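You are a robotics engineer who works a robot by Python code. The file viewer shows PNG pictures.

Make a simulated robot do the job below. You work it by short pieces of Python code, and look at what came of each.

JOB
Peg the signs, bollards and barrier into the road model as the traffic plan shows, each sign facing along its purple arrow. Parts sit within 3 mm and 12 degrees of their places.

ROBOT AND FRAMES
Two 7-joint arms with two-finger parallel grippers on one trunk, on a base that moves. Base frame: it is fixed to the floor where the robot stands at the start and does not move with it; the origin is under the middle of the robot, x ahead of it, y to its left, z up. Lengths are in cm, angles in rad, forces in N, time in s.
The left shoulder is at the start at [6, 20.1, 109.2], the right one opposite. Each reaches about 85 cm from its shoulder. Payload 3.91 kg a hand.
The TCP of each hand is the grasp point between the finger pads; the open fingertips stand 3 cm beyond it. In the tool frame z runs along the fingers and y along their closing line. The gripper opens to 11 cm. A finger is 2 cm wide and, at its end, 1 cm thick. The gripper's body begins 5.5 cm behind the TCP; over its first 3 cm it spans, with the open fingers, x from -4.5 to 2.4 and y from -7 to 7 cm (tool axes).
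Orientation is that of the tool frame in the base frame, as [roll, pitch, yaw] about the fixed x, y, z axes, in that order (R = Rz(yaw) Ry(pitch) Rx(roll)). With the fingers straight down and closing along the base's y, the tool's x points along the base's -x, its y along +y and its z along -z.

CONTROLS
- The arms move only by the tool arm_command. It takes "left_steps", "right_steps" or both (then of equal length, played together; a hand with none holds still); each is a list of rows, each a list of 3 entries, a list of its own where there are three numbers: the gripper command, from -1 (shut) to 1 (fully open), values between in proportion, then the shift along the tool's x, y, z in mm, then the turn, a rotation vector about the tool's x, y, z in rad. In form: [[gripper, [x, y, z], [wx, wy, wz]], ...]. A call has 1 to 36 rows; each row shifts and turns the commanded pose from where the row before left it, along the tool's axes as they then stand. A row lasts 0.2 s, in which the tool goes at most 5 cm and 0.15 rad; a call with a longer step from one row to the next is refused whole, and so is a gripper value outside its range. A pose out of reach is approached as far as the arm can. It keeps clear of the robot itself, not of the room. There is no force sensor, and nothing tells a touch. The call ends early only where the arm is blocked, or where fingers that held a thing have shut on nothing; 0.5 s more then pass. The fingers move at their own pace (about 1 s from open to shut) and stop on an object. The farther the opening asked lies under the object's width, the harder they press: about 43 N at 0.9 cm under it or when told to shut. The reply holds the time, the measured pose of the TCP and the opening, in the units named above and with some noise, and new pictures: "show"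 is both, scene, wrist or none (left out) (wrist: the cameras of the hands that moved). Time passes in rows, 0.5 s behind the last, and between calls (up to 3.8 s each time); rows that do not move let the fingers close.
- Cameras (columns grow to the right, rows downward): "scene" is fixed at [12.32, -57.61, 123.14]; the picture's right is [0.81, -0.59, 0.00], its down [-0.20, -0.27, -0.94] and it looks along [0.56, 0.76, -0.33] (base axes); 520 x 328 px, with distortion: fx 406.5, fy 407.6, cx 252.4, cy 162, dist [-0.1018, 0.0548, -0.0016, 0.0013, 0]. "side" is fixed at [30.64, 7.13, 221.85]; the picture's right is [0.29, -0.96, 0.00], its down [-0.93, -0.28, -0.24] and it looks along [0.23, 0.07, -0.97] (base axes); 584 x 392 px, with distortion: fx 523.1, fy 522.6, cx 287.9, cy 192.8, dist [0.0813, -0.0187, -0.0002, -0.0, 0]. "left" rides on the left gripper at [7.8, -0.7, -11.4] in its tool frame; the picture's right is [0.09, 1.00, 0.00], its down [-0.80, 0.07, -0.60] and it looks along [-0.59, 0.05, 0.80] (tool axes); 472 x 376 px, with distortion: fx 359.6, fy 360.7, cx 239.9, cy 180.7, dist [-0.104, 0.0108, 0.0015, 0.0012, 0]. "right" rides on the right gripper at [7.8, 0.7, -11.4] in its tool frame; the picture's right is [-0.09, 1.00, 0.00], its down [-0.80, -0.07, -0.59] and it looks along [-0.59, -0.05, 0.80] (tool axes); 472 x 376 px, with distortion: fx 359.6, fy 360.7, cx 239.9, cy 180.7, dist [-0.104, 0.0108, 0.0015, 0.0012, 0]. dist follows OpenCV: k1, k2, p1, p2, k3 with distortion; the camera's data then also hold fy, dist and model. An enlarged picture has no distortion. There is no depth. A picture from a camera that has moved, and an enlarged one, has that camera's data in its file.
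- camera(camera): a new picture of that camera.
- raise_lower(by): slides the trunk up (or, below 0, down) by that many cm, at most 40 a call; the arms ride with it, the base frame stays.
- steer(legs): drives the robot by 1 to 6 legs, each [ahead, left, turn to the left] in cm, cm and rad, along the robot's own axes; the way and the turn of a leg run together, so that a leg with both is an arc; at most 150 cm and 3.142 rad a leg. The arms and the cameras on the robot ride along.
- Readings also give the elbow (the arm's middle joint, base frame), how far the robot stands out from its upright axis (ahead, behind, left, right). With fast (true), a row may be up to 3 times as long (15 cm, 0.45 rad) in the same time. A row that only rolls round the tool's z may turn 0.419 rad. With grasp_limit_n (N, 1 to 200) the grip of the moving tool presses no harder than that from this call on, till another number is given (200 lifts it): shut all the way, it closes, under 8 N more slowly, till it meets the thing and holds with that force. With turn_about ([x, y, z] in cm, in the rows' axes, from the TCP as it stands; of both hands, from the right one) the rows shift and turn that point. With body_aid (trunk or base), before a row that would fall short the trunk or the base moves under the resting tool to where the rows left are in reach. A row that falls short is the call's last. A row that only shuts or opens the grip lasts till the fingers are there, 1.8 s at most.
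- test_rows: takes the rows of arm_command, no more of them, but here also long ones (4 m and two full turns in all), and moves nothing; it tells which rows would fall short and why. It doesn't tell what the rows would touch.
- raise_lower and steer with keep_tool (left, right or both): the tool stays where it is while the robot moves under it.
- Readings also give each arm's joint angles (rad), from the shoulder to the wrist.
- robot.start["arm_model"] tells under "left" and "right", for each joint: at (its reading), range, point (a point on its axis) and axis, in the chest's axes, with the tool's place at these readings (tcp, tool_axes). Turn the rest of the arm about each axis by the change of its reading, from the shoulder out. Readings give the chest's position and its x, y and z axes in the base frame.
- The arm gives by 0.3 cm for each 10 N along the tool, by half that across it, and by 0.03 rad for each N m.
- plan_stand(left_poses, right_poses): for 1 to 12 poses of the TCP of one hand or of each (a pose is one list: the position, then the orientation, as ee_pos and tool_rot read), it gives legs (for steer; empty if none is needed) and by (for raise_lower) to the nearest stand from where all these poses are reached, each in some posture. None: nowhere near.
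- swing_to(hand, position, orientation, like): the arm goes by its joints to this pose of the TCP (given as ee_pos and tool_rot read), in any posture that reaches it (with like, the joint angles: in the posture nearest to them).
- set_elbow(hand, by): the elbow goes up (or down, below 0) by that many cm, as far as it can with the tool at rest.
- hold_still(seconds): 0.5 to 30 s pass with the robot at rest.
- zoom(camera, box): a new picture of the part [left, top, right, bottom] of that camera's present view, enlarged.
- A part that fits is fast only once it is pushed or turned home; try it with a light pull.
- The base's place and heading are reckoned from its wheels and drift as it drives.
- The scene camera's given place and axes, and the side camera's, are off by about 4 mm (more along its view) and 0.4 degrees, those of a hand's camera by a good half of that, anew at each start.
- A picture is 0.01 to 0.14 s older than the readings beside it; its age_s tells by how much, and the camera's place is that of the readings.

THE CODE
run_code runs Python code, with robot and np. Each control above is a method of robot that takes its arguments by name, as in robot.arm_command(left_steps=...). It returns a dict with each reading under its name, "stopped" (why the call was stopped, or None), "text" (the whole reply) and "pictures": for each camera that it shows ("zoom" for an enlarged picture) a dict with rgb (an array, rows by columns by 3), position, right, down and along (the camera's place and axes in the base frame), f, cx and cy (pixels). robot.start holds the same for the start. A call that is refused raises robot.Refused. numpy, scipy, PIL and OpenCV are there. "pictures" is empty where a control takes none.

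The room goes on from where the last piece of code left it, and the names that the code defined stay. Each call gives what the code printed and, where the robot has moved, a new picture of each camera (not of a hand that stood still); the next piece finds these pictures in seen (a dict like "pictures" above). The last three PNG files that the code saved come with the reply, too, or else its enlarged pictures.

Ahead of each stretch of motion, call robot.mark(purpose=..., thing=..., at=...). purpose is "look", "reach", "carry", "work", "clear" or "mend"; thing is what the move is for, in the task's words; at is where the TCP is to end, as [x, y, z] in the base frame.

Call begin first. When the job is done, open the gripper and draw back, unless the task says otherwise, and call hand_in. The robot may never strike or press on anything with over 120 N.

Request:
begin()

```text
The code runs in /workdir/runs/start0.
t: 0.0
left_ee_pos: [40.61, 18.41, 110.8]
left_tool_rot: [3.141, -0.002, 3.141]
left_gripper_width: 10.98
left_joint angles: [-0.264, 0.213, 0.0, 1.778, -0.354, 1.264, 0.391]
left_elbow: [13.2, 29.57, 140.79]
right_ee_pos: [41.93, -15.11, 107.97]
right_tool_rot: [3.141, -0.002, 3.142]
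right_gripper_width: 11.0
right_joint angles: [-0.155, 0.319, 0.188, 1.778, -0.417, 1.201, 0.52]
right_elbow: [16.36, -29.4, 139.75]
trunk travel left (down, up): [-53.6, 5.4]
robot x, y, heading: [0.45, -0.18, -0.001]
stands out: [47.0, 28.7, 36.6, 36.7]
chest position: [0.12, -0.01, 109.23]
chest axes: [[1.0, 0.0, -0.0016], [0.0, 1.0, -0.0001], [0.0016, 0.0001, 1.0]]
at 0 s; pictures: scene, right, left, side
```

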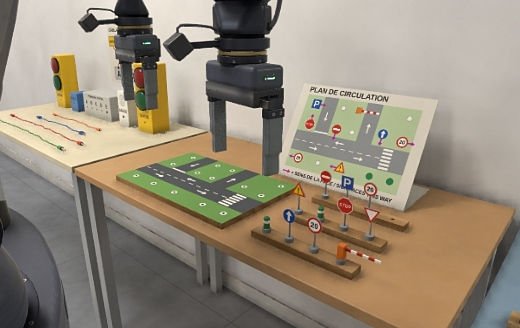

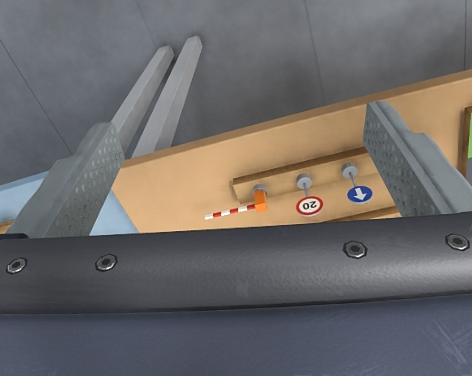

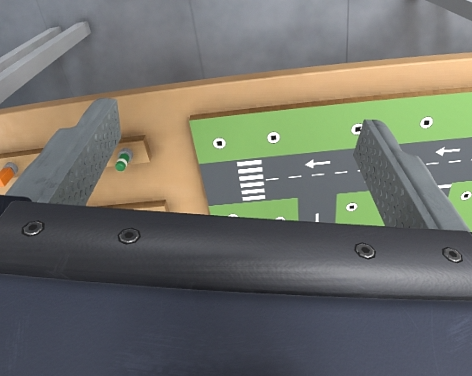

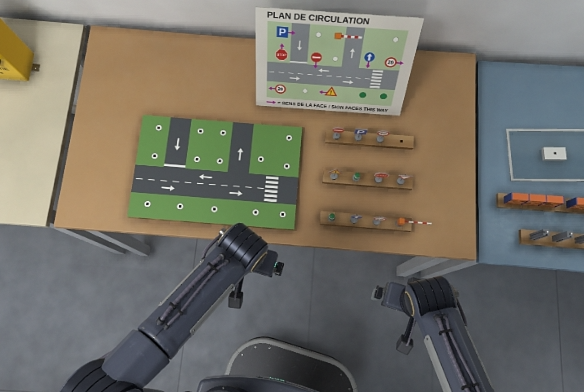

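```python
from PIL import Image
import cv2
print(robot.start.keys())
print(robot.start['text'] if 'text' in robot.start else '')
def zoom(cam, box, name=None):
    r = robot.zoom(camera=cam, box=box)
    p = r['pictures']['zoom']
    if name: Image.fromarray(p['rgb']).save(name)
    return p
p1 = zoom('side',[250,0,430,120],'z1.png')
print({k:(v if k!='rgb' else v.shape) for k,v in p1.items()})
p2 = zoom('scene',[275,75,445,215],'z2.png')
p3 = zoom('side',[310,115,445,240],'z3.png')
print(robot.start['arm_model'])
```

```text
dict_keys(['stopped', 'text', 't', 'left_ee_pos', 'left_tool_rot', 'left_gripper_width', 'left_joint angles', 'left_elbow', 'right_ee_pos', 'right_tool_rot', 'right_gripper_width', 'right_joint angles', 'right_elbow', 'trunk travel left (down, up)', 'robot x, y, heading', 'stands out', 'chest position', 'chest axes', 'pictures', 'arm_model'])
t: 0.0
left_ee_pos: [40.61, 18.41, 110.8]
left_tool_rot: [3.141, -0.002, 3.141]
left_gripper_width: 10.98
left_joint angles: [-0.264, 0.213, 0.0, 1.778, -0.354, 1.264, 0.391]
left_elbow: [13.2, 29.57, 140.79]
right_ee_pos: [41.93, -15.11, 107.97]
right_tool_rot: [3.141, -0.002, 3.142]
right_gripper_width: 11.0
right_joint angles: [-0.155, 0.319, 0.188, 1.778, -0.417, 1.201, 0.52]
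right_elbow: [16.36, -29.4, 139.75]
trunk travel left (down, up): [-53.6, 5.4]
robot x, y, heading: [0.45, -0.18, -0.001]
stands out: [47.0, 28.7, 36.6, 36.7]
chest position: [0.12, -0.01, 109.23]
chest axes: [[1.0, 0.0, -0.0016], [0.0, 1.0, -0.0001], [0.0016, 0.0001, 1.0]]
{'position': array([ 30.64,   7.13, 221.85]), 'right': array([ 0.287 , -0.9579,  0.    ]), 'down': array([-0.929 , -0.2784, -0.2437]), 'along': array([ 0.2335,  0.07  , -0.9698]), 'f': 1708.0, 'cx': 123.4, 'cy': 625.3, 'age_s': 0.054, 'rgb': (391, 584, 3)}
{'left': {'at': [-0.26407, 0.21328, -0.0007, 1.77797, -0.35465, 1.26344, 0.39095], 'range': [[-2.25147, 2.25147], [-1.46608, 2.05949], [-2.56563, 2.56563], [0.03491, 2.6529], [-2.86234, 2.86234], [-2.00713, 2.00713], [-3.00197, 3.00197]], 'point': [[5.85, 14.62, -15.09], [5.83, 20.13, 0.03], [7.89, 23.01, 9.54], [12.69, 29.71, 31.72], [21.49, 26.08, 28.71], [40.2, 18.37, 22.34], [40.22, 18.37, 15.34]], 'axis': [[-0.0015, 0.3428, 0.9394], [0.2615, 0.9068, -0.3306], [-0.2029, -0.2832, -0.9374], [0.2609, 0.907, -0.3305], [-0.8819, 0.3632, 0.3006], [0.3811, 0.9245, 0.0008], [-0.0022, 0.0, 1.0]], 'slides': [False, False, False, False, False, False, False], 'tcp': [40.25, 18.37, 1.84], 'tool_axes': [[-1.0, 0.0, -0.0022], [0.0, 1.0, 0.0], [0.0022, 0.0, -1.0]]}, 'right': {'at': [-0.15568, 0.31922, 0.18797, 1.77919, -0.41783, 1.20114, 0.52063], 'range': [[-2.25147, 2.25147], [-1.46608, 2.05949], [-2.56563, 2.56563], [0.03491, 2.6529], [-2.86234, 2.86234], [-2.00713, 2.00713], [-3.00197, 3.00197]], 'point': [[5.85, -14.63, -15.09], [5.83, -20.15, 0.03], [8.96, -22.98, 9.25], [16.26, -29.61, 30.76], [24.35, -24.97, 27.17], [41.52, -15.13, 19.54], [41.54, -15.13, 12.54]], 'axis': [[0.0015, 0.343, -0.9394], [-0.1556, 0.928, 0.3386], [0.3086, -0.2799, 0.9091], [-0.3283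, 0.8657, 0.378], [0.8096, 0.464, -0.3596], [-0.4975, 0.8675, -0.0007], [0.0019, 0.0003, -1.0]], 'slides': [False, False, False, False, False, False, False], 'tcp': [41.56, -15.12, -0.96], 'tool_axes': [[-1.0, -0.0001, -0.0019], [-0.0001, 1.0, 0.0003], [0.0019, 0.0003, -1.0]]}}
at 0 s; pictures: z1.png, z2.png, z3.png
```

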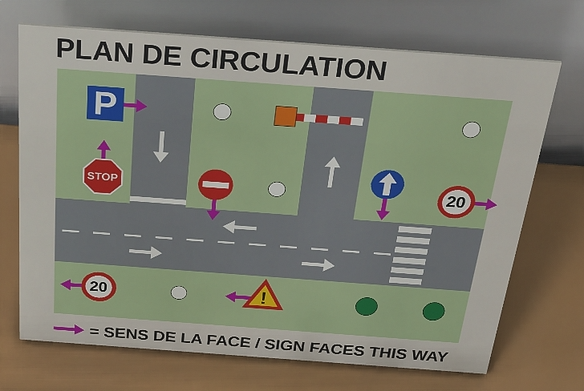

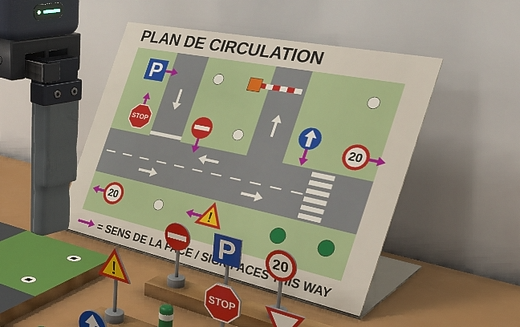

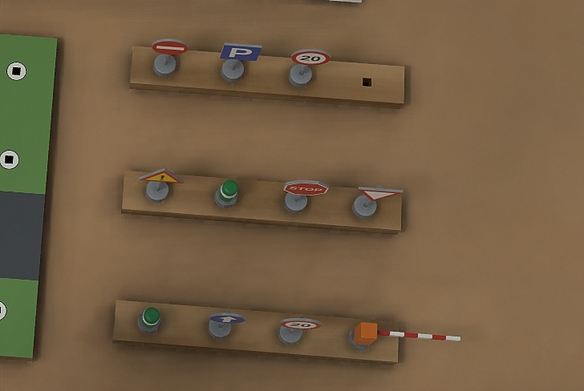

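```python
p = zoom('scene',[240,165,420,290],'z1.png')
p = zoom('side',[120,105,312,235],'z2.png')
p = zoom('scene',[110,140,300,240],'z3.png')
```

```text
at 0 s; pictures: z1.png, z2.png, z3.png
```

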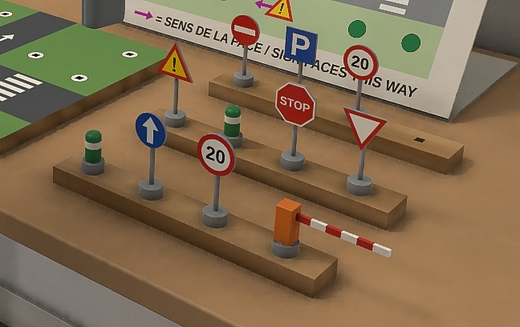

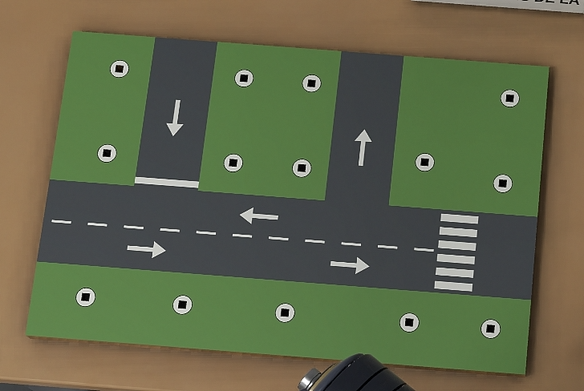

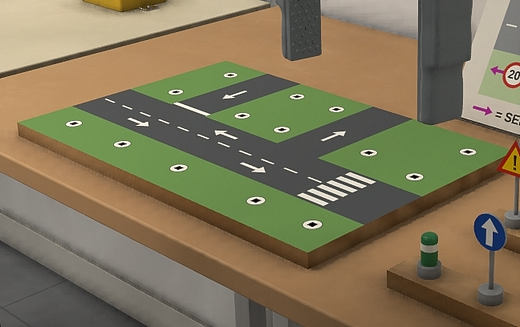

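```python
p = zoom('scene',[250,200,336,254],'z1.png')
p = zoom('scene',[305,220,391,274],'z2.png')
p = zoom('scene',[285,165,385,230],'z3.png')
```

```text
at 0 s; pictures: z1.png, z2.png, z3.png
```

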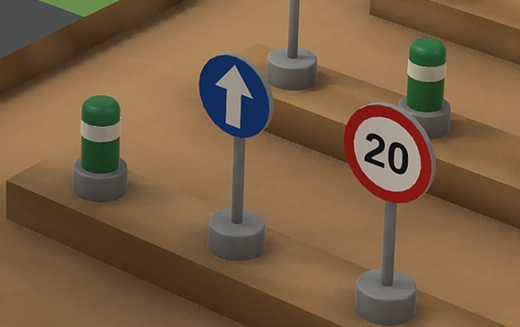

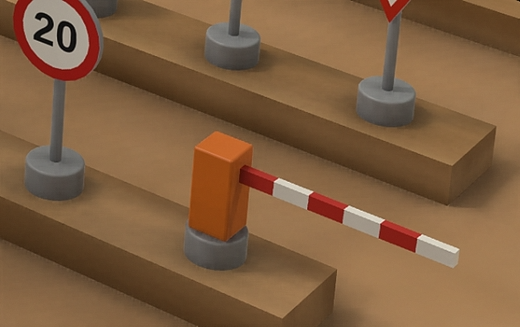

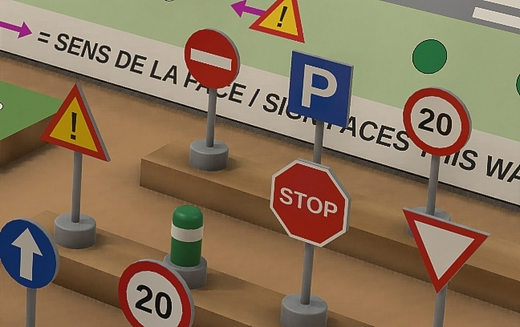

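```python
p = zoom('right',[190,140,390,240],'z1.png')
p = zoom('left',[90,130,170,190],'z2.png')
p = zoom('left',[200,110,300,180],'z3.png')
```

```text
at 0 s; pictures: z1.png, z2.png, z3.png
```

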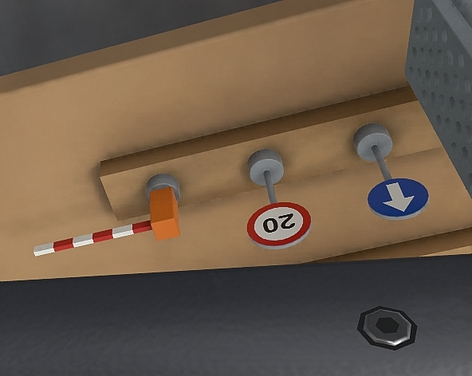

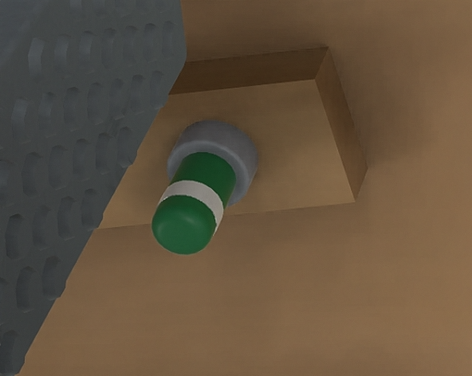

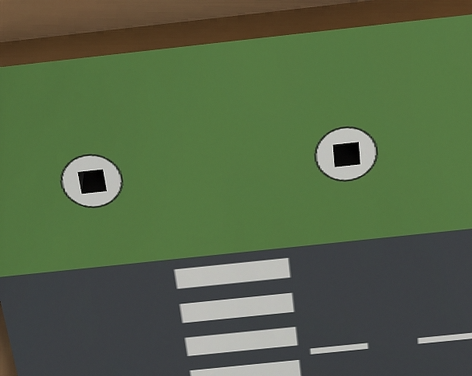

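```python
from scipy.spatial.transform import Rotation as Rot
from scipy.optimize import least_squares
np.set_printoptions(precision=3, suppress=True, linewidth=150)
S = robot.start['pictures']
for k,v in S.items(): print(k, {a:(b if a!='rgb' else b.shape) for a,b in v.items()})
def Rcam(p): return np.array([p['right'],p['down'],p['along']],float)
def ray(p,uv):
    f=p['f']; fy=p.get('fy',f)
    if 'dist' in p and p['dist'] is not None:
        K=np.array([[f,0,p['cx']],[0,fy,p['cy']],[0,0,1.]])
        x,y=cv2.undistortPoints(np.array([[uv]],float),K,np.array(p['dist'],float))[0,0]
    else:
        x=(uv[0]-p['cx'])/f; y=(uv[1]-p['cy'])/fy
    d=Rcam(p).T@np.array([x,y,1.]); return np.array(p['position'],float), d/np.linalg.norm(d)
def proj(p,X):
    X=np.atleast_2d(np.array(X,float)); c=(X-np.array(p['position']))@Rcam(p).T
    x=c[:,0]/c[:,2]; y=c[:,1]/c[:,2]
    if 'dist' in p and p['dist'] is not None:
        k1,k2,p1,p2,k3=p['dist']; r2=x*x+y*y; s=1+k1*r2+k2*r2**2+k3*r2**3
        x,y=x*s+2*p1*x*y+p2*(r2+2*x*x), y*s+p1*(r2+2*y*y)+2*p2*x*y
    return np.squeeze(np.c_[p['f']*x+p['cx'], p.get('fy',p['f'])*y+p['cy']])
def tri(rays):
    A=np.zeros((3,3));b=np.zeros(3)
    for o,d in rays:
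        M=np.eye(3)-np.outer(d,d);A+=M;b+=M@o
    X=np.linalg.solve(A,b)
    return X,[np.linalg.norm(np.cross(X-o,d)) for o,d in rays]
def onz(p,uv,z):
    o,d=ray(p,uv); return o+d*(z-o[2])/d[2]
ps = zoom('side',[120,105,312,235]); pc = zoom('scene',[110,140,300,240])
hs={'P':((119,69),(230,75)),'STOP':((107,153),(176,92)),'e1':((244,78),(296,97)),'bar':((311,83),(336,109)),'noentry':((233,163),(242,116)),'e2':((301,168),(281,129)),
'e3':((510,98),(468,152)),'blue':((424,162),(368,153)),'20R':((502,183),(414,177)),'20L':((85,297),(73,123)),'e4':((182,305),(122,144)),'warn':((285,313),(178,168)),'b1':((409,322),(255,201)),'b2':((490,329),(313,224))}
H0={}
for k,(a,b) in hs.items():
    X,e=tri([ray(ps,a),ray(pc,b)]); H0[k]=X; print(k,X,np.round(e,2))
ps = zoom('side',[310,115,445,240]); pc = zoom('scene',[240,165,420,290])
pp={'noentry':((164,63),(243,76)),'20b':((301,73),(359,110)),'empty':((367,82),(419,140)),'warn':((157,188),(175,115)),'bolB':((226,194),(232,139)),'STOP':((296,199),(292,157)),'yield':((365,204),(360,181)),'bolA':((149,320),(93,163)),'blue':((220,325),(151,186)),'20a':((290,330),(215,212)),'bar':((361,336),(286,244)),'bartop':((366,331),(288,205)),'bartip':((460,338),(390,252)),'bolAtop':((151,315),(93,132))}
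P0={}
for k,(a,b) in pp.items():
    X,e=tri([ray(ps,a),ray(pc,b)]); P0[k]=X; print(k,X,np.round(e,2))
```

```text
scene {'position': array([ 12.32, -57.61, 123.14]), 'right': array([ 0.807, -0.591,  0.   ]), 'down': array([-0.196, -0.268, -0.943]), 'along': array([ 0.557,  0.761, -0.332]), 'f': 406.5, 'cx': 252.4, 'cy': 162.0, 'fy': 407.6, 'dist': array([-0.102,  0.055, -0.002,  0.001,  0.   ]), 'model': 'radial', 'age_s': 0.041, 'rgb': (328, 520, 3)}
right {'position': array([ 34.23, -14.43, 119.48]), 'right': array([0.089, 0.996, 0.   ]), 'down': array([ 0.802, -0.072,  0.593]), 'along': array([ 0.591, -0.052, -0.805]), 'f': 359.6, 'cx': 239.9, 'cy': 180.7, 'fy': 360.7, 'dist': array([-0.104,  0.011,  0.002,  0.001,  0.   ]), 'model': 'radial', 'age_s': 0.054, 'rgb': (376, 472, 3)}
left {'position': array([ 32.85,  17.74, 122.31]), 'right': array([-0.089,  0.996, -0.   ]), 'down': array([0.801, 0.071, 0.594]), 'along': array([ 0.591,  0.053, -0.805]), 'f': 359.6, 'cx': 239.9, 'cy': 180.7, 'fy': 360.7, 'dist': array([-0.104,  0.011,  0.002,  0.001,  0.   ]), 'model': 'radial', 'age_s': 0.044, 'rgb': (376, 472, 3)}
side {'position': array([ 30.64,   7.13, 221.85]), 'right': array([ 0.287, -0.958,  0.   ]), 'down': array([-0.929, -0.278, -0.244]), 'along': array([ 0.234,  0.07 , -0.97 ]), 'f': 523.1, 'cx': 287.9, 'cy': 192.8, 'fy': 522.6, 'dist': array([ 0.081, -0.019, -0.   , -0.   ,  0.   ]), 'model': 'radial', 'age_s': 0.054, 'rgb': (392, 584, 3)}
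P [72.826 58.829 78.986] [0.07 0.07]
STOP [64.527 56.969 79.016] [0.03 0.03]
e1 [75.322 47.022 79.004] [0.16 0.16]
bar [76.697 40.642 79.111] [0.12 0.12]
noentry [66.982 45.177 79.042] [0.07 0.07]
e2 [68.3   38.814 79.202] [0.09 0.09]
e3 [80.667 21.912 79.174] [0.16 0.16]
blue [72.2   27.864 79.14 ] [0.13 0.13]
20R [72.309 20.184 79.187] [0.14 0.14]
20L [50.714 54.018 79.16 ] [0.04 0.04]
e4 [52.605 45.136 79.147] [0.01 0.01]
warn [54.56  35.754 79.221] [0.07 0.07]
b1 [56.998 24.529 79.226] [0.12 0.12]
b2 [58.572 17.124 79.355] [0.03 0.03]
noentry [84.927  9.122 80.087] [0.2 0.2]
20b [87.57  -3.177 80.308] [0.12 0.12]
empty [88.758 -9.184 79.347] [0.24 0.24]
warn [73.252  6.54  80.106] [0.18 0.18]
bolB [74.604  0.443 79.745] [0.18 0.18]
STOP [75.761 -5.622 80.221] [0.25 0.25]
yield [ 77.126 -11.68   80.205] [0.21 0.21]
bolA [61.436  3.956 80.02 ] [0.14 0.14]
blue [62.725 -2.117 80.192] [0.18 0.18]
20a [64.056 -8.121 80.236] [0.18 0.18]
bar [ 65.367 -14.242  80.06 ] [0.19 0.19]
bartop [ 65.198 -14.125  83.336] [0.08 0.08]
bartip [ 66.924 -21.982  82.895] [0.23 0.23]
bolAtop [61.313  3.946 82.989] [0.08 0.08]
at 0 s; pictures: 015_zoom.png, 016_zoom.png, 017_zoom.png
```

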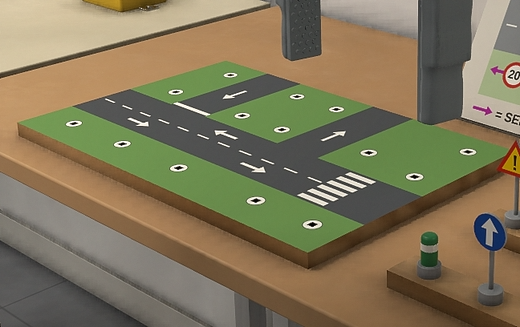

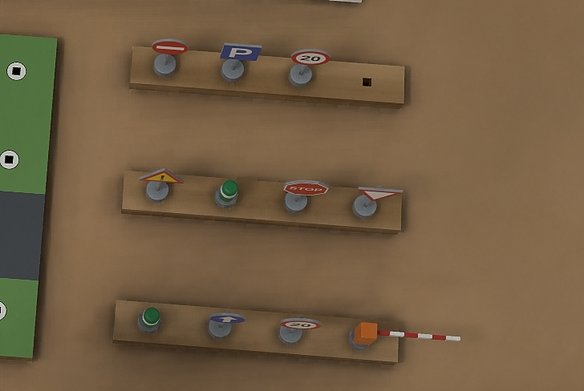

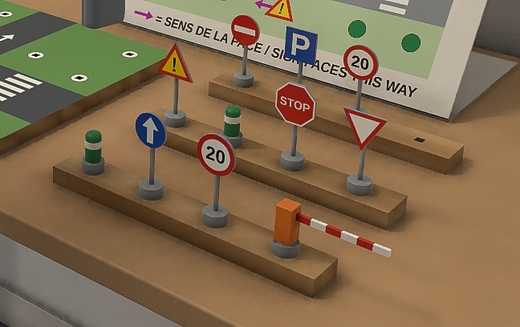

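```python
sd=S['side']; sc=S['scene']
th=np.arctan2(*( (H0['b2']-H0['20L'])[[0,1]]*[1,-1] )); print('theta',th)
U=np.array([np.cos(th),np.sin(th),0]);V=np.array([-np.sin(th),np.cos(th),0]);Z=np.array([0,0,1.])
def T(X): X=np.array(X); return np.array([X@U,X@V,X[2]])
for k,v in H0.items(): print('H',k,T(v))
for k,v in P0.items(): print('P',k,T(v))
for n,a,b in [('tabFL',(54,226),(75,170)),('planTL',(256,8),(305,83)),('planTR',(424,18),(437,100)),('planBR',(401,115),(404,211)),('tabBR',(476,54),(515,210))]:
    X,e=tri([ray(sd,a),ray(sc,b)]);print(n,T(X),np.round(e,2))
print('tabFR',T(onz(sd,(475,261),77.3)),'planBL',T(onz(sd,(256,105),77.3)))
for z in (15,25,35): print('base front',z,onz(sd,(262,338),z),onz(sd,(340,362),z),onz(sd,(226,370),z))
print('legs',T(onz(sd,(150,253),0)),T(onz(sd,(125,252),0)),T(onz(sd,(400,272),0)))
print('light',T(onz(sd,(30,80),77.3)))
tops={'noentry':((170,41),(245,15)),'P':((241,45),(301,28)),'20b':((311,50),(361,45)),'warn':((162,169),(176,43)),'STOP':((306,181),(295,82)),'blue':((227,314),(150,112)),'20a':((300,318),(216,134))}
for k,(a,b) in tops.items():
    X,e=tri([ray(ps,a),ray(pc,b)]); print('top',k,T(X),np.round(e,2))
p=zoom('side',[0,196,292,392],'z1.png')
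p=zoom('scene',[0,100,360,328],'z2.png')
p=zoom('right',[270,165,350,228],'z3.png')
```

```text
theta 0.209849201493326
H P [83.483 42.368 78.986]
H STOP [74.979 42.278 79.016]
H e1 [83.465 30.3   79.004]
H bar [83.48  23.773 79.111]
H noentry [74.924 30.233 79.042]
H e2 [74.887 23.735 79.202]
H e3 [83.462  4.628 79.174]
H blue [76.42  12.213 79.14 ]
H 20R [74.928  4.678 79.187]
H 20L [60.854 42.268 79.16 ]
H e4 [60.854 33.187 79.147]
H warn [60.811 23.604 79.221]
H b1 [60.857 12.117 79.226]
H b2 [60.854  4.547 79.355]
P noentry [84.964 -8.77  80.087]
P 20b [ 84.987 -21.349  80.308]
P empty [ 84.898 -27.472  79.347]
P warn [73.007 -8.862 80.106]
P bolB [ 73.059 -15.108  79.745]
P STOP [ 72.928 -21.281  80.221]
P yield [ 73.001 -27.49   80.205]
P bolA [60.913 -8.929 80.02 ]
P blue [ 60.908 -15.137  80.192]
P 20a [ 60.959 -21.286  80.236]
P bar [ 60.966 -27.546  80.06 ]
P bartop [ 60.826 -27.397  83.336]
P bartip [ 60.877 -35.441  82.895]
P bolAtop [60.79  -8.913 82.989]
tabFL [53.146 67.44  76.674] [0.08 0.08]
planTL [108.186  15.004 103.984] [0.11 0.11]
planTR [108.258 -26.729 104.163] [0.49 0.49]
planBR [ 93.264 -27.173  78.264] [0.4 0.4]
tabBR [114.868 -48.802  77.372] [0.45 0.45]
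tabFR [ 52.658 -48.915  77.3  ] planBL [93.692 15.162 77.3  ]
base front 15 [23.227 15.159 15.   ] [ 23.468 -15.356  15.   ] [ 8.594 24.589 15.   ]
base front 25 [23.585 14.771 25.   ] [ 23.814 -14.269  25.   ] [ 9.66  23.745 25.   ]
base front 35 [23.943 14.383 35.   ] [ 24.161 -13.182  35.   ] [10.726 22.901 35.   ]
legs [56.147 61.042  0.   ] [55.771 71.501  0.   ] [ 56.699 -44.481   0.   ]
light [95.68  82.072 77.3  ]
top noentry [84.533 -8.755 86.818] [0.15 0.15]
top P [ 84.576 -14.938  87.037] [0.17 0.17]
top 20b [ 84.651 -21.068  86.939] [0.17 0.17]
top warn [72.651 -8.767 87.424] [0.08 0.08]
top STOP [ 72.585 -21.048  87.286] [0.15 0.15]
top blue [ 60.543 -14.973  86.914] [0.11 0.11]
top 20a [ 60.68  -21.077  87.01 ] [0.11 0.11]
at 0 s; pictures: z1.png, z2.png, z3.png
```

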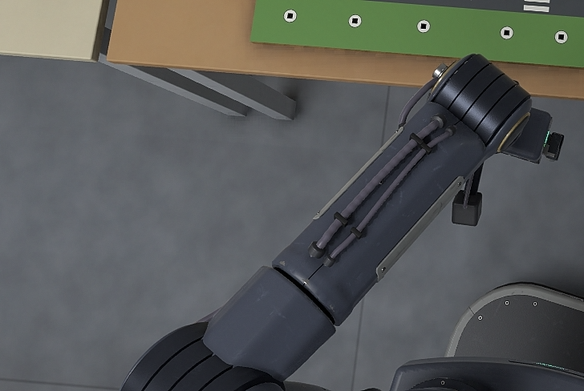

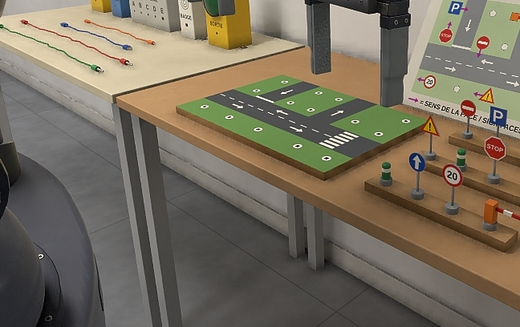

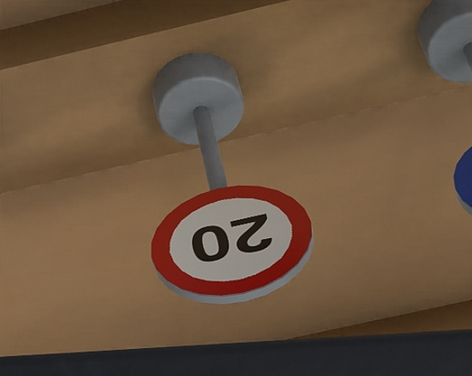

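```python
from scipy import ndimage as ndi
def zoom_at(cam, X, w, name=None, base=None):
    p = base if base is not None else robot.camera(camera=cam)['pictures'][cam]
    Hh,Ww=p['rgb'].shape[:2]; u,v=proj(p,X); h=w*Hh/Ww
    l=int(round(np.clip(u-w/2,0,Ww-w))); t=int(round(np.clip(v-h/2,0,Hh-h)))
    return zoom(cam,[l,t,l+int(w),t+int(round(h))],name)
def rect(p,C,half=1.6,res=0.01,A=None,B=None):
    # picture resampled on the plane through C; columns along A, rows along B
    A=-V if A is None else A; B=-U if B is None else B
    g=np.arange(-half,half+1e-9,res); a,b=np.meshgrid(g,g)
    X=C+a.reshape(-1,1)*A+b.reshape(-1,1)*B; uv=proj(p,X).astype(np.float32)
    return cv2.remap(p['rgb'],uv[:,0].reshape(a.shape),uv[:,1].reshape(a.shape),cv2.INTER_LINEAR),g
def find_hole(p,C,half=1.8):
    im,g=rect(p,C,half); b=im[...,2].astype(float); thr=(np.percentile(b,92)+np.percentile(b,35))/2
    m=ndi.binary_fill_holes(b>thr); l,n=ndi.label(m); k=1+np.argmax(ndi.sum(m,l,range(1,n+1))); m=l==k
    r,c=ndi.center_of_mass(m); dia=2*np.sqrt(m.sum()/np.pi)*0.01
    d=ndi.binary_erosion(m,iterations=10)&(b<np.percentile(b,92)*0.5); r2,c2=ndi.center_of_mass(d)
    f=lambda r,c: C-V*(g[0]+c*0.01)-U*(g[0]+r*0.01)
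    return f(r,c),dia,f(r2,c2),np.sqrt(d.sum())*0.01
obs={}
for cam,w in (('side',97),('scene',87),('left',79)):
    for k,X in H0.items():
        if cam=='left' and k not in('b1','b2','e4','e2'): continue
        p=zoom_at(cam,X,w,base=S[cam]); a,dia,b,s=find_hole(p,X); obs[cam,k]=(p['position'],(a-p['position'])/np.linalg.norm(a-p['position']))
        print(cam,k,T(a),round(dia,3),T(b-a)[:2],round(s,3))
zoom_at('side',P0['STOP']+[0,2,3],97,'z1.png',S['side']);
zoom_at('scene',P0['bar']+[0,0,2],87,'z2.png',S['scene']);
zoom_at('right',P0['bar']+[0,-3,2],79,'z3.png',S['right']);
```

```text
side P [83.577 42.304 78.986] 1.707 [-0.     0.013] 0.741
side STOP [74.985 42.276 79.016] 1.712 [0.011 0.011] 0.736
side e1 [83.586 30.213 79.004] 1.707 [0.001 0.014] 0.742
side bar [83.569 23.652 79.111] 1.699 [0.002 0.015] 0.734
side noentry [75.003 30.184 79.042] 1.714 [0.012 0.012] 0.741
side e2 [74.973 23.624 79.202] 1.706 [0.015 0.012] 0.736
side e3 [83.57   4.536 79.174] 1.698 [0.002 0.015] 0.735
side blue [76.505 12.06  79.14 ] 1.714 [0.017 0.013] 0.74
side 20R [75.005  4.518 79.187] 1.705 [0.013 0.016] 0.736
side 20L [60.856 42.2   79.16 ] 1.711 [0.011 0.01 ] 0.736
side e4 [60.887 33.156 79.147] 1.708 [0.015 0.013] 0.735
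side warn [60.886 23.589 79.221] 1.705 [0.015 0.01 ] 0.737
side b1 [60.91  12.03  79.226] 1.706 [0.013 0.013] 0.734
side b2 [60.891  4.487 79.355] 1.704 [0.014 0.013] 0.734
scene P [83.483 42.414 78.986] 1.69 [-0.008  0.014] 0.66
scene STOP [74.936 42.373 79.016] 1.695 [0.014 0.014] 0.682
scene e1 [83.538 30.452 79.004] 1.691 [-0.011  0.004] 0.688
scene bar [83.342 23.742 79.111] 1.673 [0.002 0.012] 0.684
scene noentry [74.973 30.381 79.042] 1.686 [0.01  0.016] 0.692
scene e2 [74.734 23.609 79.202] 1.684 [0.005 0.007] 0.699
scene e3 [83.352  4.759 79.174] 1.673 [0.004 0.014] 0.709
scene blue [76.413 12.297 79.14 ] 1.687 [0.011 0.012] 0.707
scene 20R [74.876  4.762 79.187] 1.684 [0.014 0.01 ] 0.711
scene 20L [60.815 42.138 79.16 ] 1.681 [0.005 0.005] 0.687
scene e4 [60.852 33.205 79.147] 1.687 [0.013 0.012] 0.701
scene warn [60.804 23.624 79.221] 1.684 [0.015 0.016] 0.702
scene b1 [60.86  12.204 79.226] 1.687 [0.012 0.012] 0.708
scene b2 [60.711  4.547 79.355] 1.684 [0.01  0.012] 0.715
left e2 [74.681 23.67  79.202] 1.71 [0.013 0.013] 0.742
left e4 [60.69  33.213 79.147] 1.717 [0.013 0.013] 0.748
left b1 [60.667 12.113 79.226] 1.711 [0.013 0.014] 0.746
left b2 [60.591  4.63  79.355] 1.703 [0.012 0.013] 0.74
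at 0 s; pictures: z1.png, z2.png, z3.png
```

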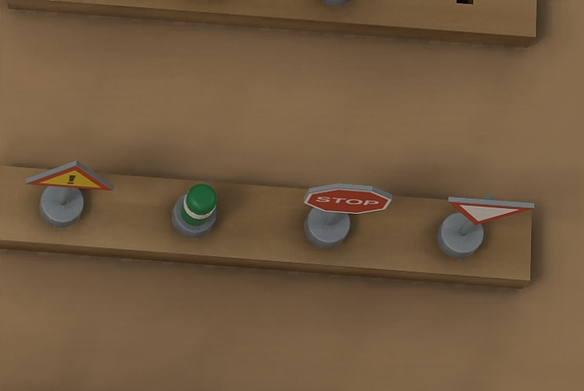

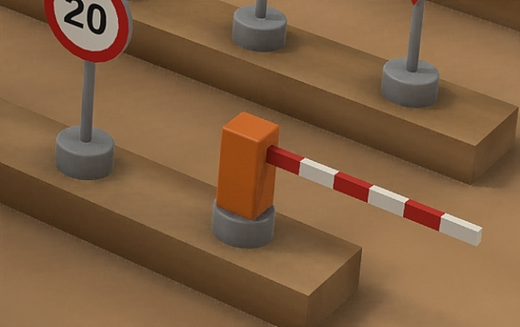

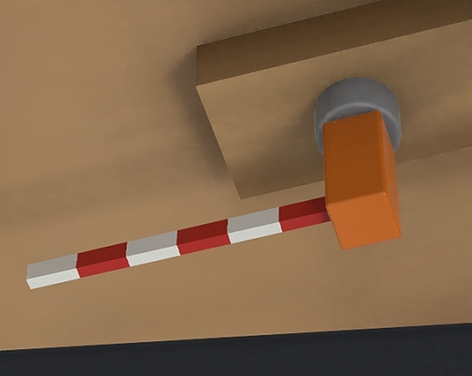

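```python
AM=robot.start['arm_model']
def fk(q,side='right'):
    m=AM[side]; R=np.eye(3); t=np.zeros(3); pts=[]
    for i in range(7):
        p=np.array(m['point'][i]); a=np.array(m['axis'][i]); a=a/np.linalg.norm(a)
        pts.append(R@p+t)
        Ri=Rot.from_rotvec(a*(q[i]-m['at'][i])).as_matrix()
        t=t+R@(p-Ri@p); R=R@Ri
    return R@np.array(m['tcp'])+t, R@np.array(m['tool_axes']).T, np.array(pts)
def Rz(a): return Rot.from_euler('z',a).as_matrix()
R0=np.diag([-1.,1,-1])
lo,hi=np.array(AM['right']['range']).T
def ik(p,R,q0):
    def f(q):
        a,B,_=fk(q); return np.r_[a-p,20*Rot.from_matrix(B@R.T).as_rotvec(),0.02*(q-q0)]
    s=least_squares(f,np.clip(q0,lo+.06,hi-.06),bounds=(lo+.05,hi-.05)); return s.x,np.linalg.norm(s.fun[:6])
# table coords; psi 0: camera toward robot(-u); +90: camera at -v ; -90: camera at +v
jobs=[('bolA',(61,-9),(61,12),90,90),('bar',(61,-27.5),(83.5,23.7),90,90),('P',(85,-15),(83.5,42.3),-90,0),('STOP',(73,-21.3),(75,42.3),-90,90),('20L',(61,-21.3),(61,42.3),90,0),('20R',(85,-21.3),(75,4.6),-90,0),('bolB',(73,-15),(61,4.6),-90,-90)]
for hd in (0,20,40):
  for sh in ((37,7),):
    c=np.array([*sh,0])-Rz(np.radians(hd))@[5.83,-20.15,0]; c[2]=109.2
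    print('heading',hd,'centre',c,'left hand',c+Rz(np.radians(hd))@[40.3,18.4,1.8])
    q=np.array(AM['right']['at'])
    for n,a,b,p1,p2 in jobs:
        for xy,ps_ in ((a,p1),(b,p2)):
            Rr=Rz(-np.radians(hd)); q,e=ik(Rr@(np.array([*xy,87])-c),Rr@Rz(np.radians(ps_))@R0,np.array(AM['right']['at'])); print('  ',n,ps_,q.round(2),round(e,2),(c+Rr.T@fk(q)[2][3]).round(0))
```

```text
heading 0 centre [ 31.17  27.15 109.2 ] left hand [ 71.47  45.55 111.  ]
   bolA 90 [ 0.77  0.42  0.22  2.22 -0.92  0.49 -1.33] 0.0 [ 47. -13. 135.]
   bolA 90 [ 0.05  0.64  0.24  2.37 -1.2   0.53 -0.25] 0.0 [ 57.  -3. 134.]
   bar 90 [ 1.25  0.54  0.42  1.74 -0.66  0.73 -2.02] 0.0 [ 42. -18. 131.]
   bar 90 [-0.09  1.08  0.35  1.41 -0.82  0.97 -0.71] 0.0 [ 67.   4. 125.]
   P -90 [ 0.3   0.88 -0.21  1.25 -0.2   0.9   1.26] 0.0 [ 62.  -8. 127.]
   P 0 [-0.56  1.38  0.12  0.91 -0.46  1.11  0.85] 0.0 [ 65.  21. 121.]
   STOP -90 [ 0.46  0.66 -0.27  1.58 -0.17  0.71  1.03] 0.0 [ 56. -11. 131.]
   STOP 90 [-0.49  1.26  0.37  1.29 -0.77  1.01 -0.37] 0.0 [ 65.  18. 124.]
   20L 90 [ 1.14  0.47  0.36  1.93 -0.72  0.63 -1.84] 0.0 [ 43. -16. 133.]
   20L 0 [-0.9   1.09  0.05  1.71 -0.41  0.67  1.29] 0.0 [ 56.  24. 132.]
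   20R -90 [ 0.43  0.91 -0.16  1.08 -0.21  0.98  1.15] 0.0 [ 61. -11. 125.]
   20R 0 [ 0.09  0.7   0.01  1.89 -0.64  0.62  0.47] 0.0 [ 59.  -4. 133.]
   bolB -90 [ 0.3   0.64 -0.33  1.73 -0.18  0.63  1.17] 0.0 [ 56.  -8. 133.]
   bolB -90 [-0.46  0.62 -0.66  2.38  0.08  0.21  1.39] 0.0 [ 55.   6. 138.]
heading 20 centre [ 24.63   23.941 109.2  ] left hand [ 56.206  55.015 111.   ]
   bolA 90 [ 1.09  0.32  0.19  2.22 -0.73  0.41 -1.48] 0.0 [ 48. -10. 136.]
   bolA 90 [ 0.27  0.51  0.12  2.37 -1.12  0.45 -0.32] 0.0 [ 57.  -1. 136.]
   bar 90 [ 1.63  0.49  0.44  1.74 -0.5   0.67 -2.15] 0.0 [ 45. -17. 132.]
   bar 90 [ 0.2   0.95  0.3   1.41 -0.76  0.94 -0.74] 0.0 [ 66.   5. 126.]
   P -90 [ 0.61  0.78 -0.26  1.25 -0.09  0.89  1.2 ] 0.0 [ 62.  -6. 127.]
   P 0 [-0.25  1.27  0.06  0.91 -0.44  1.11  0.85] 0.0 [ 65.  21. 122.]
   STOP -90 [ 0.77  0.58 -0.32  1.58 -0.02  0.7   0.92] 0.0 [ 57.  -9. 131.]
   STOP 90 [-0.19  1.14  0.3   1.29 -0.74  1.   -0.39] 0.0 [ 65.  18. 124.]
   20L 90 [ 1.5   0.41  0.37  1.93 -0.53  0.57 -1.99] 0.0 [ 46. -14. 134.]
   20L 0 [-0.62  1.   -0.05  1.71 -0.4   0.67  1.28] 0.0 [ 56.  24. 132.]
   20R -90 [ 0.76  0.82 -0.2   1.08 -0.09  0.98  1.09] 0.0 [ 62.  -9. 125.]
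   20R 0 [ 0.36  0.59 -0.06  1.89 -0.53  0.59  0.38] 0.0 [ 59.  -2. 133.]
   bolB -90 [ 0.6   0.55 -0.37  1.73 -0.05  0.62  1.06] 0.0 [ 57.  -6. 133.]
   bolB -90 [-0.19  0.51 -0.73  2.38  0.09  0.21  1.39] 0.0 [ 55.   6. 138.]
heading 40 centre [ 19.582  18.688 109.2  ] left hand [ 38.626  58.688 111.   ]
   bolA 90 [ 1.49  0.27  0.25  2.22 -0.5   0.36 -1.69] 0.0 [ 50.  -8. 137.]
   bolA 90 [ 0.5   0.39  0.02  2.37 -0.99  0.38 -0.43] 0.0 [ 56.   2. 136.]
   bar 90 [ 2.05  0.49  0.51  1.74 -0.36  0.64 -2.25] 0.0 [ 46. -16. 132.]
   bar 90 [ 0.5   0.83  0.25  1.41 -0.67  0.91 -0.79] 0.0 [ 66.   6. 127.]
   P -90 [ 0.94  0.71 -0.29  1.25  0.05  0.89  1.11] 0.0 [ 63.  -4. 127.]
   P 0 [ 0.06  1.15  0.    0.91 -0.4   1.1   0.83] 0.0 [ 65.  22. 122.]
   STOP -90 [ 1.11  0.54 -0.35  1.58  0.17  0.71  0.78] 0.0 [ 59.  -7. 131.]
   STOP 90 [ 0.1   1.02  0.24  1.29 -0.69  0.98 -0.41] 0.0 [ 65.  19. 125.]
   20L 90 [ 1.93  0.39  0.45  1.93 -0.36  0.53 -2.13] 0.0 [ 48. -13. 134.]
   20L 0 [-0.35  0.9  -0.14  1.71 -0.37  0.66  1.26] 0.0 [ 55.  24. 132.]
   20R -90 [ 1.1   0.77 -0.23  1.08  0.05  0.98  1.01] 0.0 [ 63.  -8. 125.]
   20R 0 [ 0.65  0.49 -0.12  1.89 -0.38  0.56  0.26] 0.0 [ 59.   0. 134.]
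   bolB -90 [ 0.93  0.49 -0.4   1.73  0.13  0.62  0.92] 0.0 [ 59.  -4. 133.]
   bolB -90 [ 0.12  0.39 -0.75  2.38  0.11  0.21  1.36] 0.0 [ 55.   6. 138.]
at 0 s; pictures: none, as the robot has not moved
```

```python
def Bc(u,v,z): return u*U+v*V+z*Z
rack={'bolA':(60.9,-8.95),'blue':(60.9,-15.15),'20a':(60.9,-21.35),'bar':(60.9,-27.55),'warn':(72.95,-8.9),'bolB':(72.95,-15.1),'STOP':(72.95,-21.3),'yield':(72.95,-27.5),'noentry':(85,-8.85),'P':(85,-15.05),'20b':(85,-21.25),'empty':(85,-27.45)}
pre={}
tiles=[]
def grid(im,g,step=1.0):
    im=im.copy(); res=g[1]-g[0]
    for t in np.arange(np.ceil(g[0]/step)*step,g[-1],step):
        i=int(round((t-g[0])/res)); c=(255,255,0) if abs(t)<1e-6 else (0,255,255)
        im[i,::3]=c; im[::3,i]=c
    return im
for k,(u,v) in rack.items():
    pre['side',k]=zoom_at('side',Bc(u,v,82),97,None,S['side']); pre['scene',k]=p=zoom_at('scene',Bc(u,v,83),87,None,S['scene'])
    C=Bc(u,v,83.2); d=C-p['position']; A=np.cross(d,Z);A/=np.linalg.norm(A)
    im,g=rect(p,C,5,0.02,A,-Z); tiles.append(grid(im,g)[:,125:376])
Image.fromarray(np.hstack(tiles[:4])).save('z1.png');Image.fromarray(np.hstack(tiles[4:8])).save('z2.png')
t2=[]
for k,(u,v) in rack.items():
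    im,g=rect(pre['side',k],Bc(u,v,80.2 if k!='empty' else 79.2),1.5,0.0125); t2.append(grid(im,g))
Image.fromarray(np.vstack([np.hstack(t2[8:]),np.hstack(t2[4:8]),np.hstack(t2[:4])])).save('z3.png')
```

```text
at 0 s; pictures: z1.png, z2.png, z3.png
```

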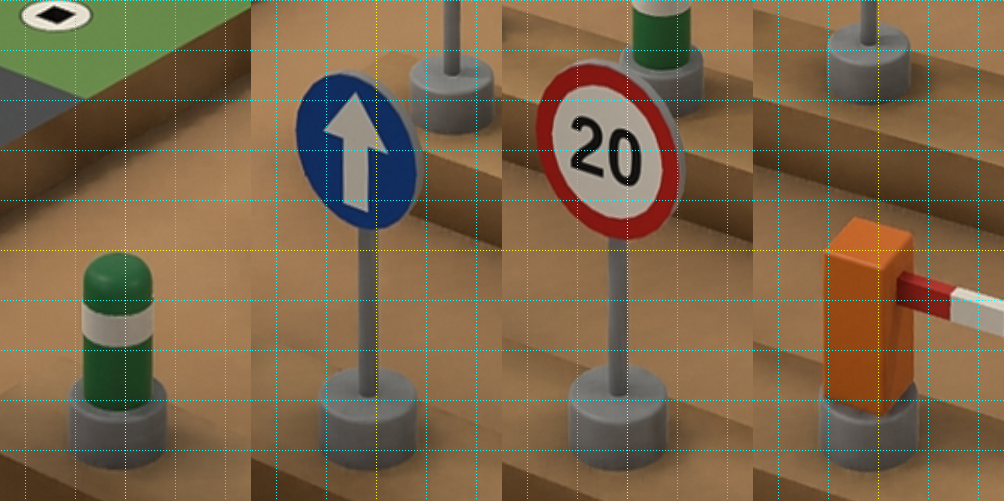

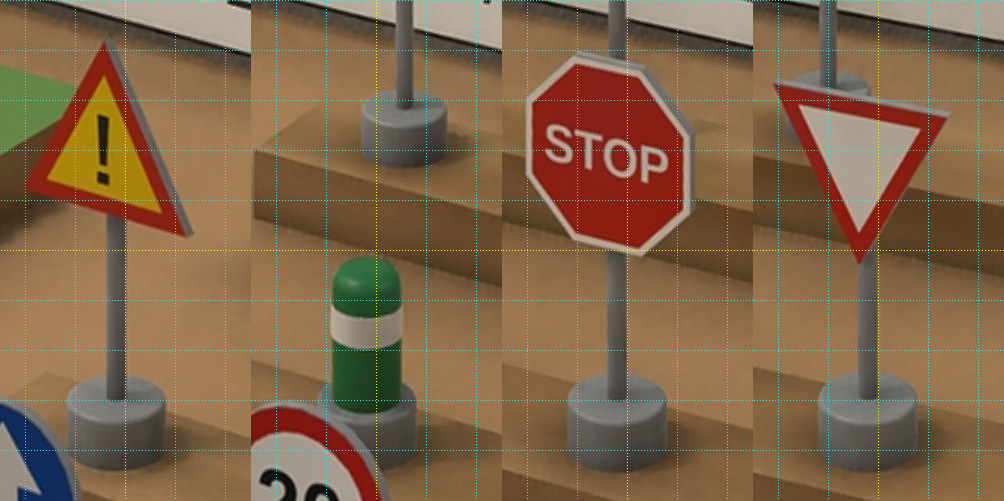

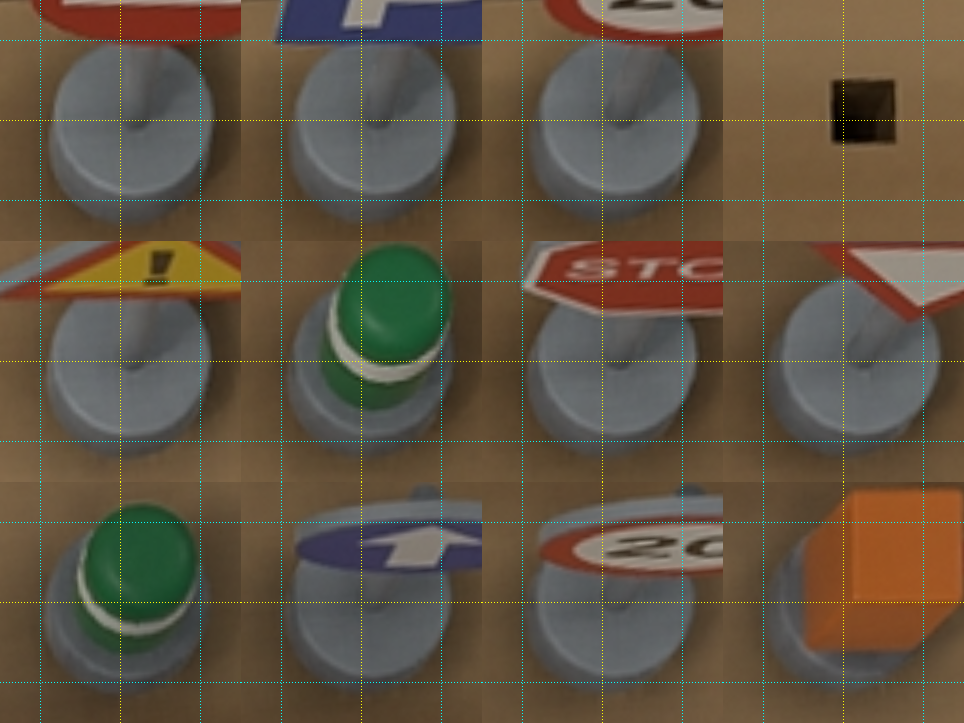

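```python
phi=0.786; goal=Bc(21.2,20.2,0)[:2]-np.array([0.45,-0.18])
al=(Rz(-phi/2)[:2,:2]@goal)/(np.sin(phi/2)/(phi/2)); print(al)
end=np.r_[Bc(21.2,20.2,0)[:2]+Rz(phi)[:2,:2]@[41.5,-14.9],108]
robot.mark(purpose='reach',thing='bollard',at=[float(x) for x in end])
r=robot.steer(legs=[[float(al[0]),float(al[1]),phi]]); print(r['text']); last=r
print({k:v for k,v in r['pictures']['scene'].items() if k!='rgb'})
```

```text
[24.811 16.768]
t: 2.8
left_ee_pos: [30.42, 65.24, 110.88]
left_tool_rot: [-3.141, -0.001, -2.339]
left_gripper_width: 10.98
left_joint angles: [-0.264, 0.215, 0.0, 1.777, -0.354, 1.265, 0.391]
left_elbow: [3.01, 53.26, 140.75]
right_ee_pos: [55.47, 42.83, 108.04]
right_tool_rot: [-3.14, -0.002, -2.339]
right_gripper_width: 11.0
right_joint angles: [-0.155, 0.319, 0.188, 1.778, -0.417, 1.203, 0.52]
right_elbow: [48.33, 14.7, 140.0]
trunk travel left (down, up): [-53.6, 5.4]
robot x, y, heading: [15.45, 23.36, 0.804]
stands out: [47.1, 28.7, 36.6, 36.6]
chest position: [15.5, 23.39, 109.24]
chest axes: [[0.6951, 0.7189, -0.0017], [-0.7189, 0.6951, -0.0002], [0.0011, 0.0013, 1.0]]
{'position': array([ 12.32, -57.61, 123.14]), 'right': array([ 0.807, -0.591,  0.   ]), 'down': array([-0.196, -0.268, -0.943]), 'along': array([ 0.557,  0.761, -0.332]), 'f': 406.5, 'cx': 252.4, 'cy': 162.0, 'fy': 407.6, 'dist': array([-0.102,  0.055, -0.002,  0.001,  0.   ]), 'model': 'radial', 'age_s': 0.052}
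at 3 s; pictures: scene, right, left, side
```

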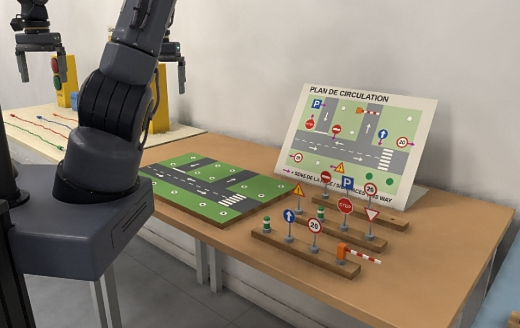

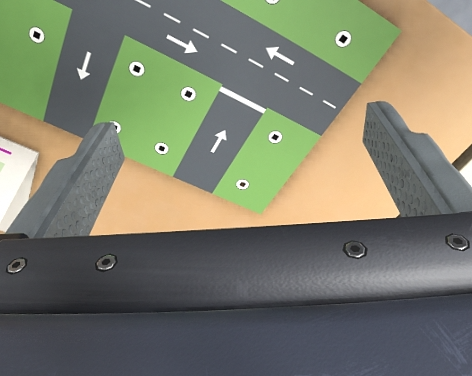

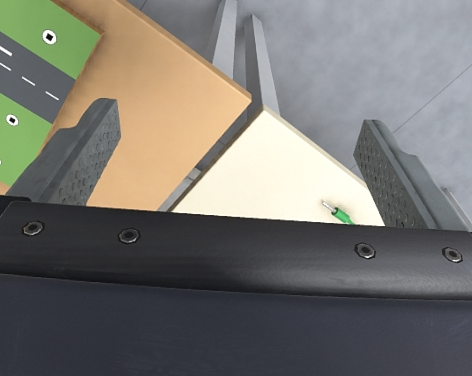

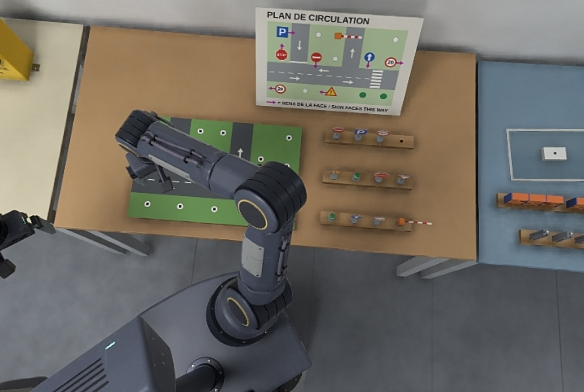

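```python
for i in range(4):
    r=robot.camera(camera='right'); p=r['pictures']['right']; print(list(r.keys()) if i==0 else '',p['position'],p['right'].tolist(),p['along'].tolist())
print(r['text'])
HM={}
for k in H0:
    o,d=obs['side',k]; HM[k]=T(o+d*(79.12-o[2])/d[2])
    print(k,HM[k])
pr=p
OB=[]
for k in ('P','STOP','e1','noentry','e2','blue','20L'):
    X=Bc(*HM[k]); z=zoom_at('right',X,79,None,pr); a,dia,b,s=find_hole(z,X,2.2); a,dia,b,s=find_hole(z,a,1.6)
    print(k,T(a),T(a)-HM[k],round(dia,3),round(s,3),z['position'])
    OB.append((k,z,proj(z,a)))
pl=robot.camera(camera='left')['pictures']['left']
for k in ('STOP','20L'):
    X=Bc(*HM[k]); z=zoom_at('left',X,79,None,pl); a,dia,b,s=find_hole(z,X,2.); print('L',k,T(a)-HM[k],dia)
zoom('right',[20,100,160,240],'z1.png');zoom('right',[332,90,472,230],'z2.png');
```

```text
['stopped', 'text', 'taken', 'pictures'] [ 49.5   37.85 119.39] [-0.6553, 0.7553, 0.0009] [0.4461, 0.3879, -0.8066]
 [ 49.5   37.85 119.39] [-0.6553, 0.7553, 0.0009] [0.4461, 0.3879, -0.8066]
 [ 49.5   37.85 119.39] [-0.6553, 0.7553, 0.0009] [0.4461, 0.3879, -0.8066]
 [ 49.5   37.85 119.39] [-0.6553, 0.7553, 0.0009] [0.4461, 0.3879, -0.8066]
taken
P [83.528 42.265 79.12 ]
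STOP [74.953 42.246 79.12 ]
e1 [83.544 30.188 79.12 ]
bar [83.566 23.65  79.12 ]
noentry [74.979 30.168 79.12 ]
e2 [74.998 23.637 79.12 ]
e3 [83.59   4.537 79.12 ]
blue [76.511 12.062 79.12 ]
20R [75.025  4.519 79.12 ]
20L [60.865 42.211 79.12 ]
e4 [60.893 33.162 79.12 ]
warn [60.907 23.605 79.12 ]
b1 [60.932 12.038 79.12 ]
b2 [60.94   4.494 79.12 ]
P [82.488 41.621 79.12 ] [-1.04  -0.644  0.   ] 1.718 0.754 [ 49.5   37.85 119.39]
STOP [73.898 41.618 79.12 ] [-1.055 -0.628  0.   ] 1.731 0.757 [ 49.5   37.85 119.39]
e1 [82.487 29.486 79.12 ] [-1.057 -0.703  0.   ] 1.716 0.752 [ 49.5   37.85 119.39]
noentry [73.906 29.469 79.12 ] [-1.073 -0.699  0.   ] 1.728 0.754 [ 49.5   37.85 119.39]
e2 [73.906 22.9   79.12 ] [-1.091 -0.738  0.   ] 1.724 0.757 [ 49.5   37.85 119.39]
blue [75.425 11.303 79.12 ] [-1.086 -0.759  0.   ] 1.724 0.754 [ 49.5   37.85 119.39]
20L [59.734 41.606 79.12 ] [-1.13  -0.605  0.   ] 1.735 0.759 [ 49.5   37.85 119.39]
L STOP [-1.256 -0.702  0.   ] 1.6758615061444733
L 20L [-1.159 -0.761  0.   ] 1.710862469455586
at 3 s; pictures: z1.png, z2.png
```

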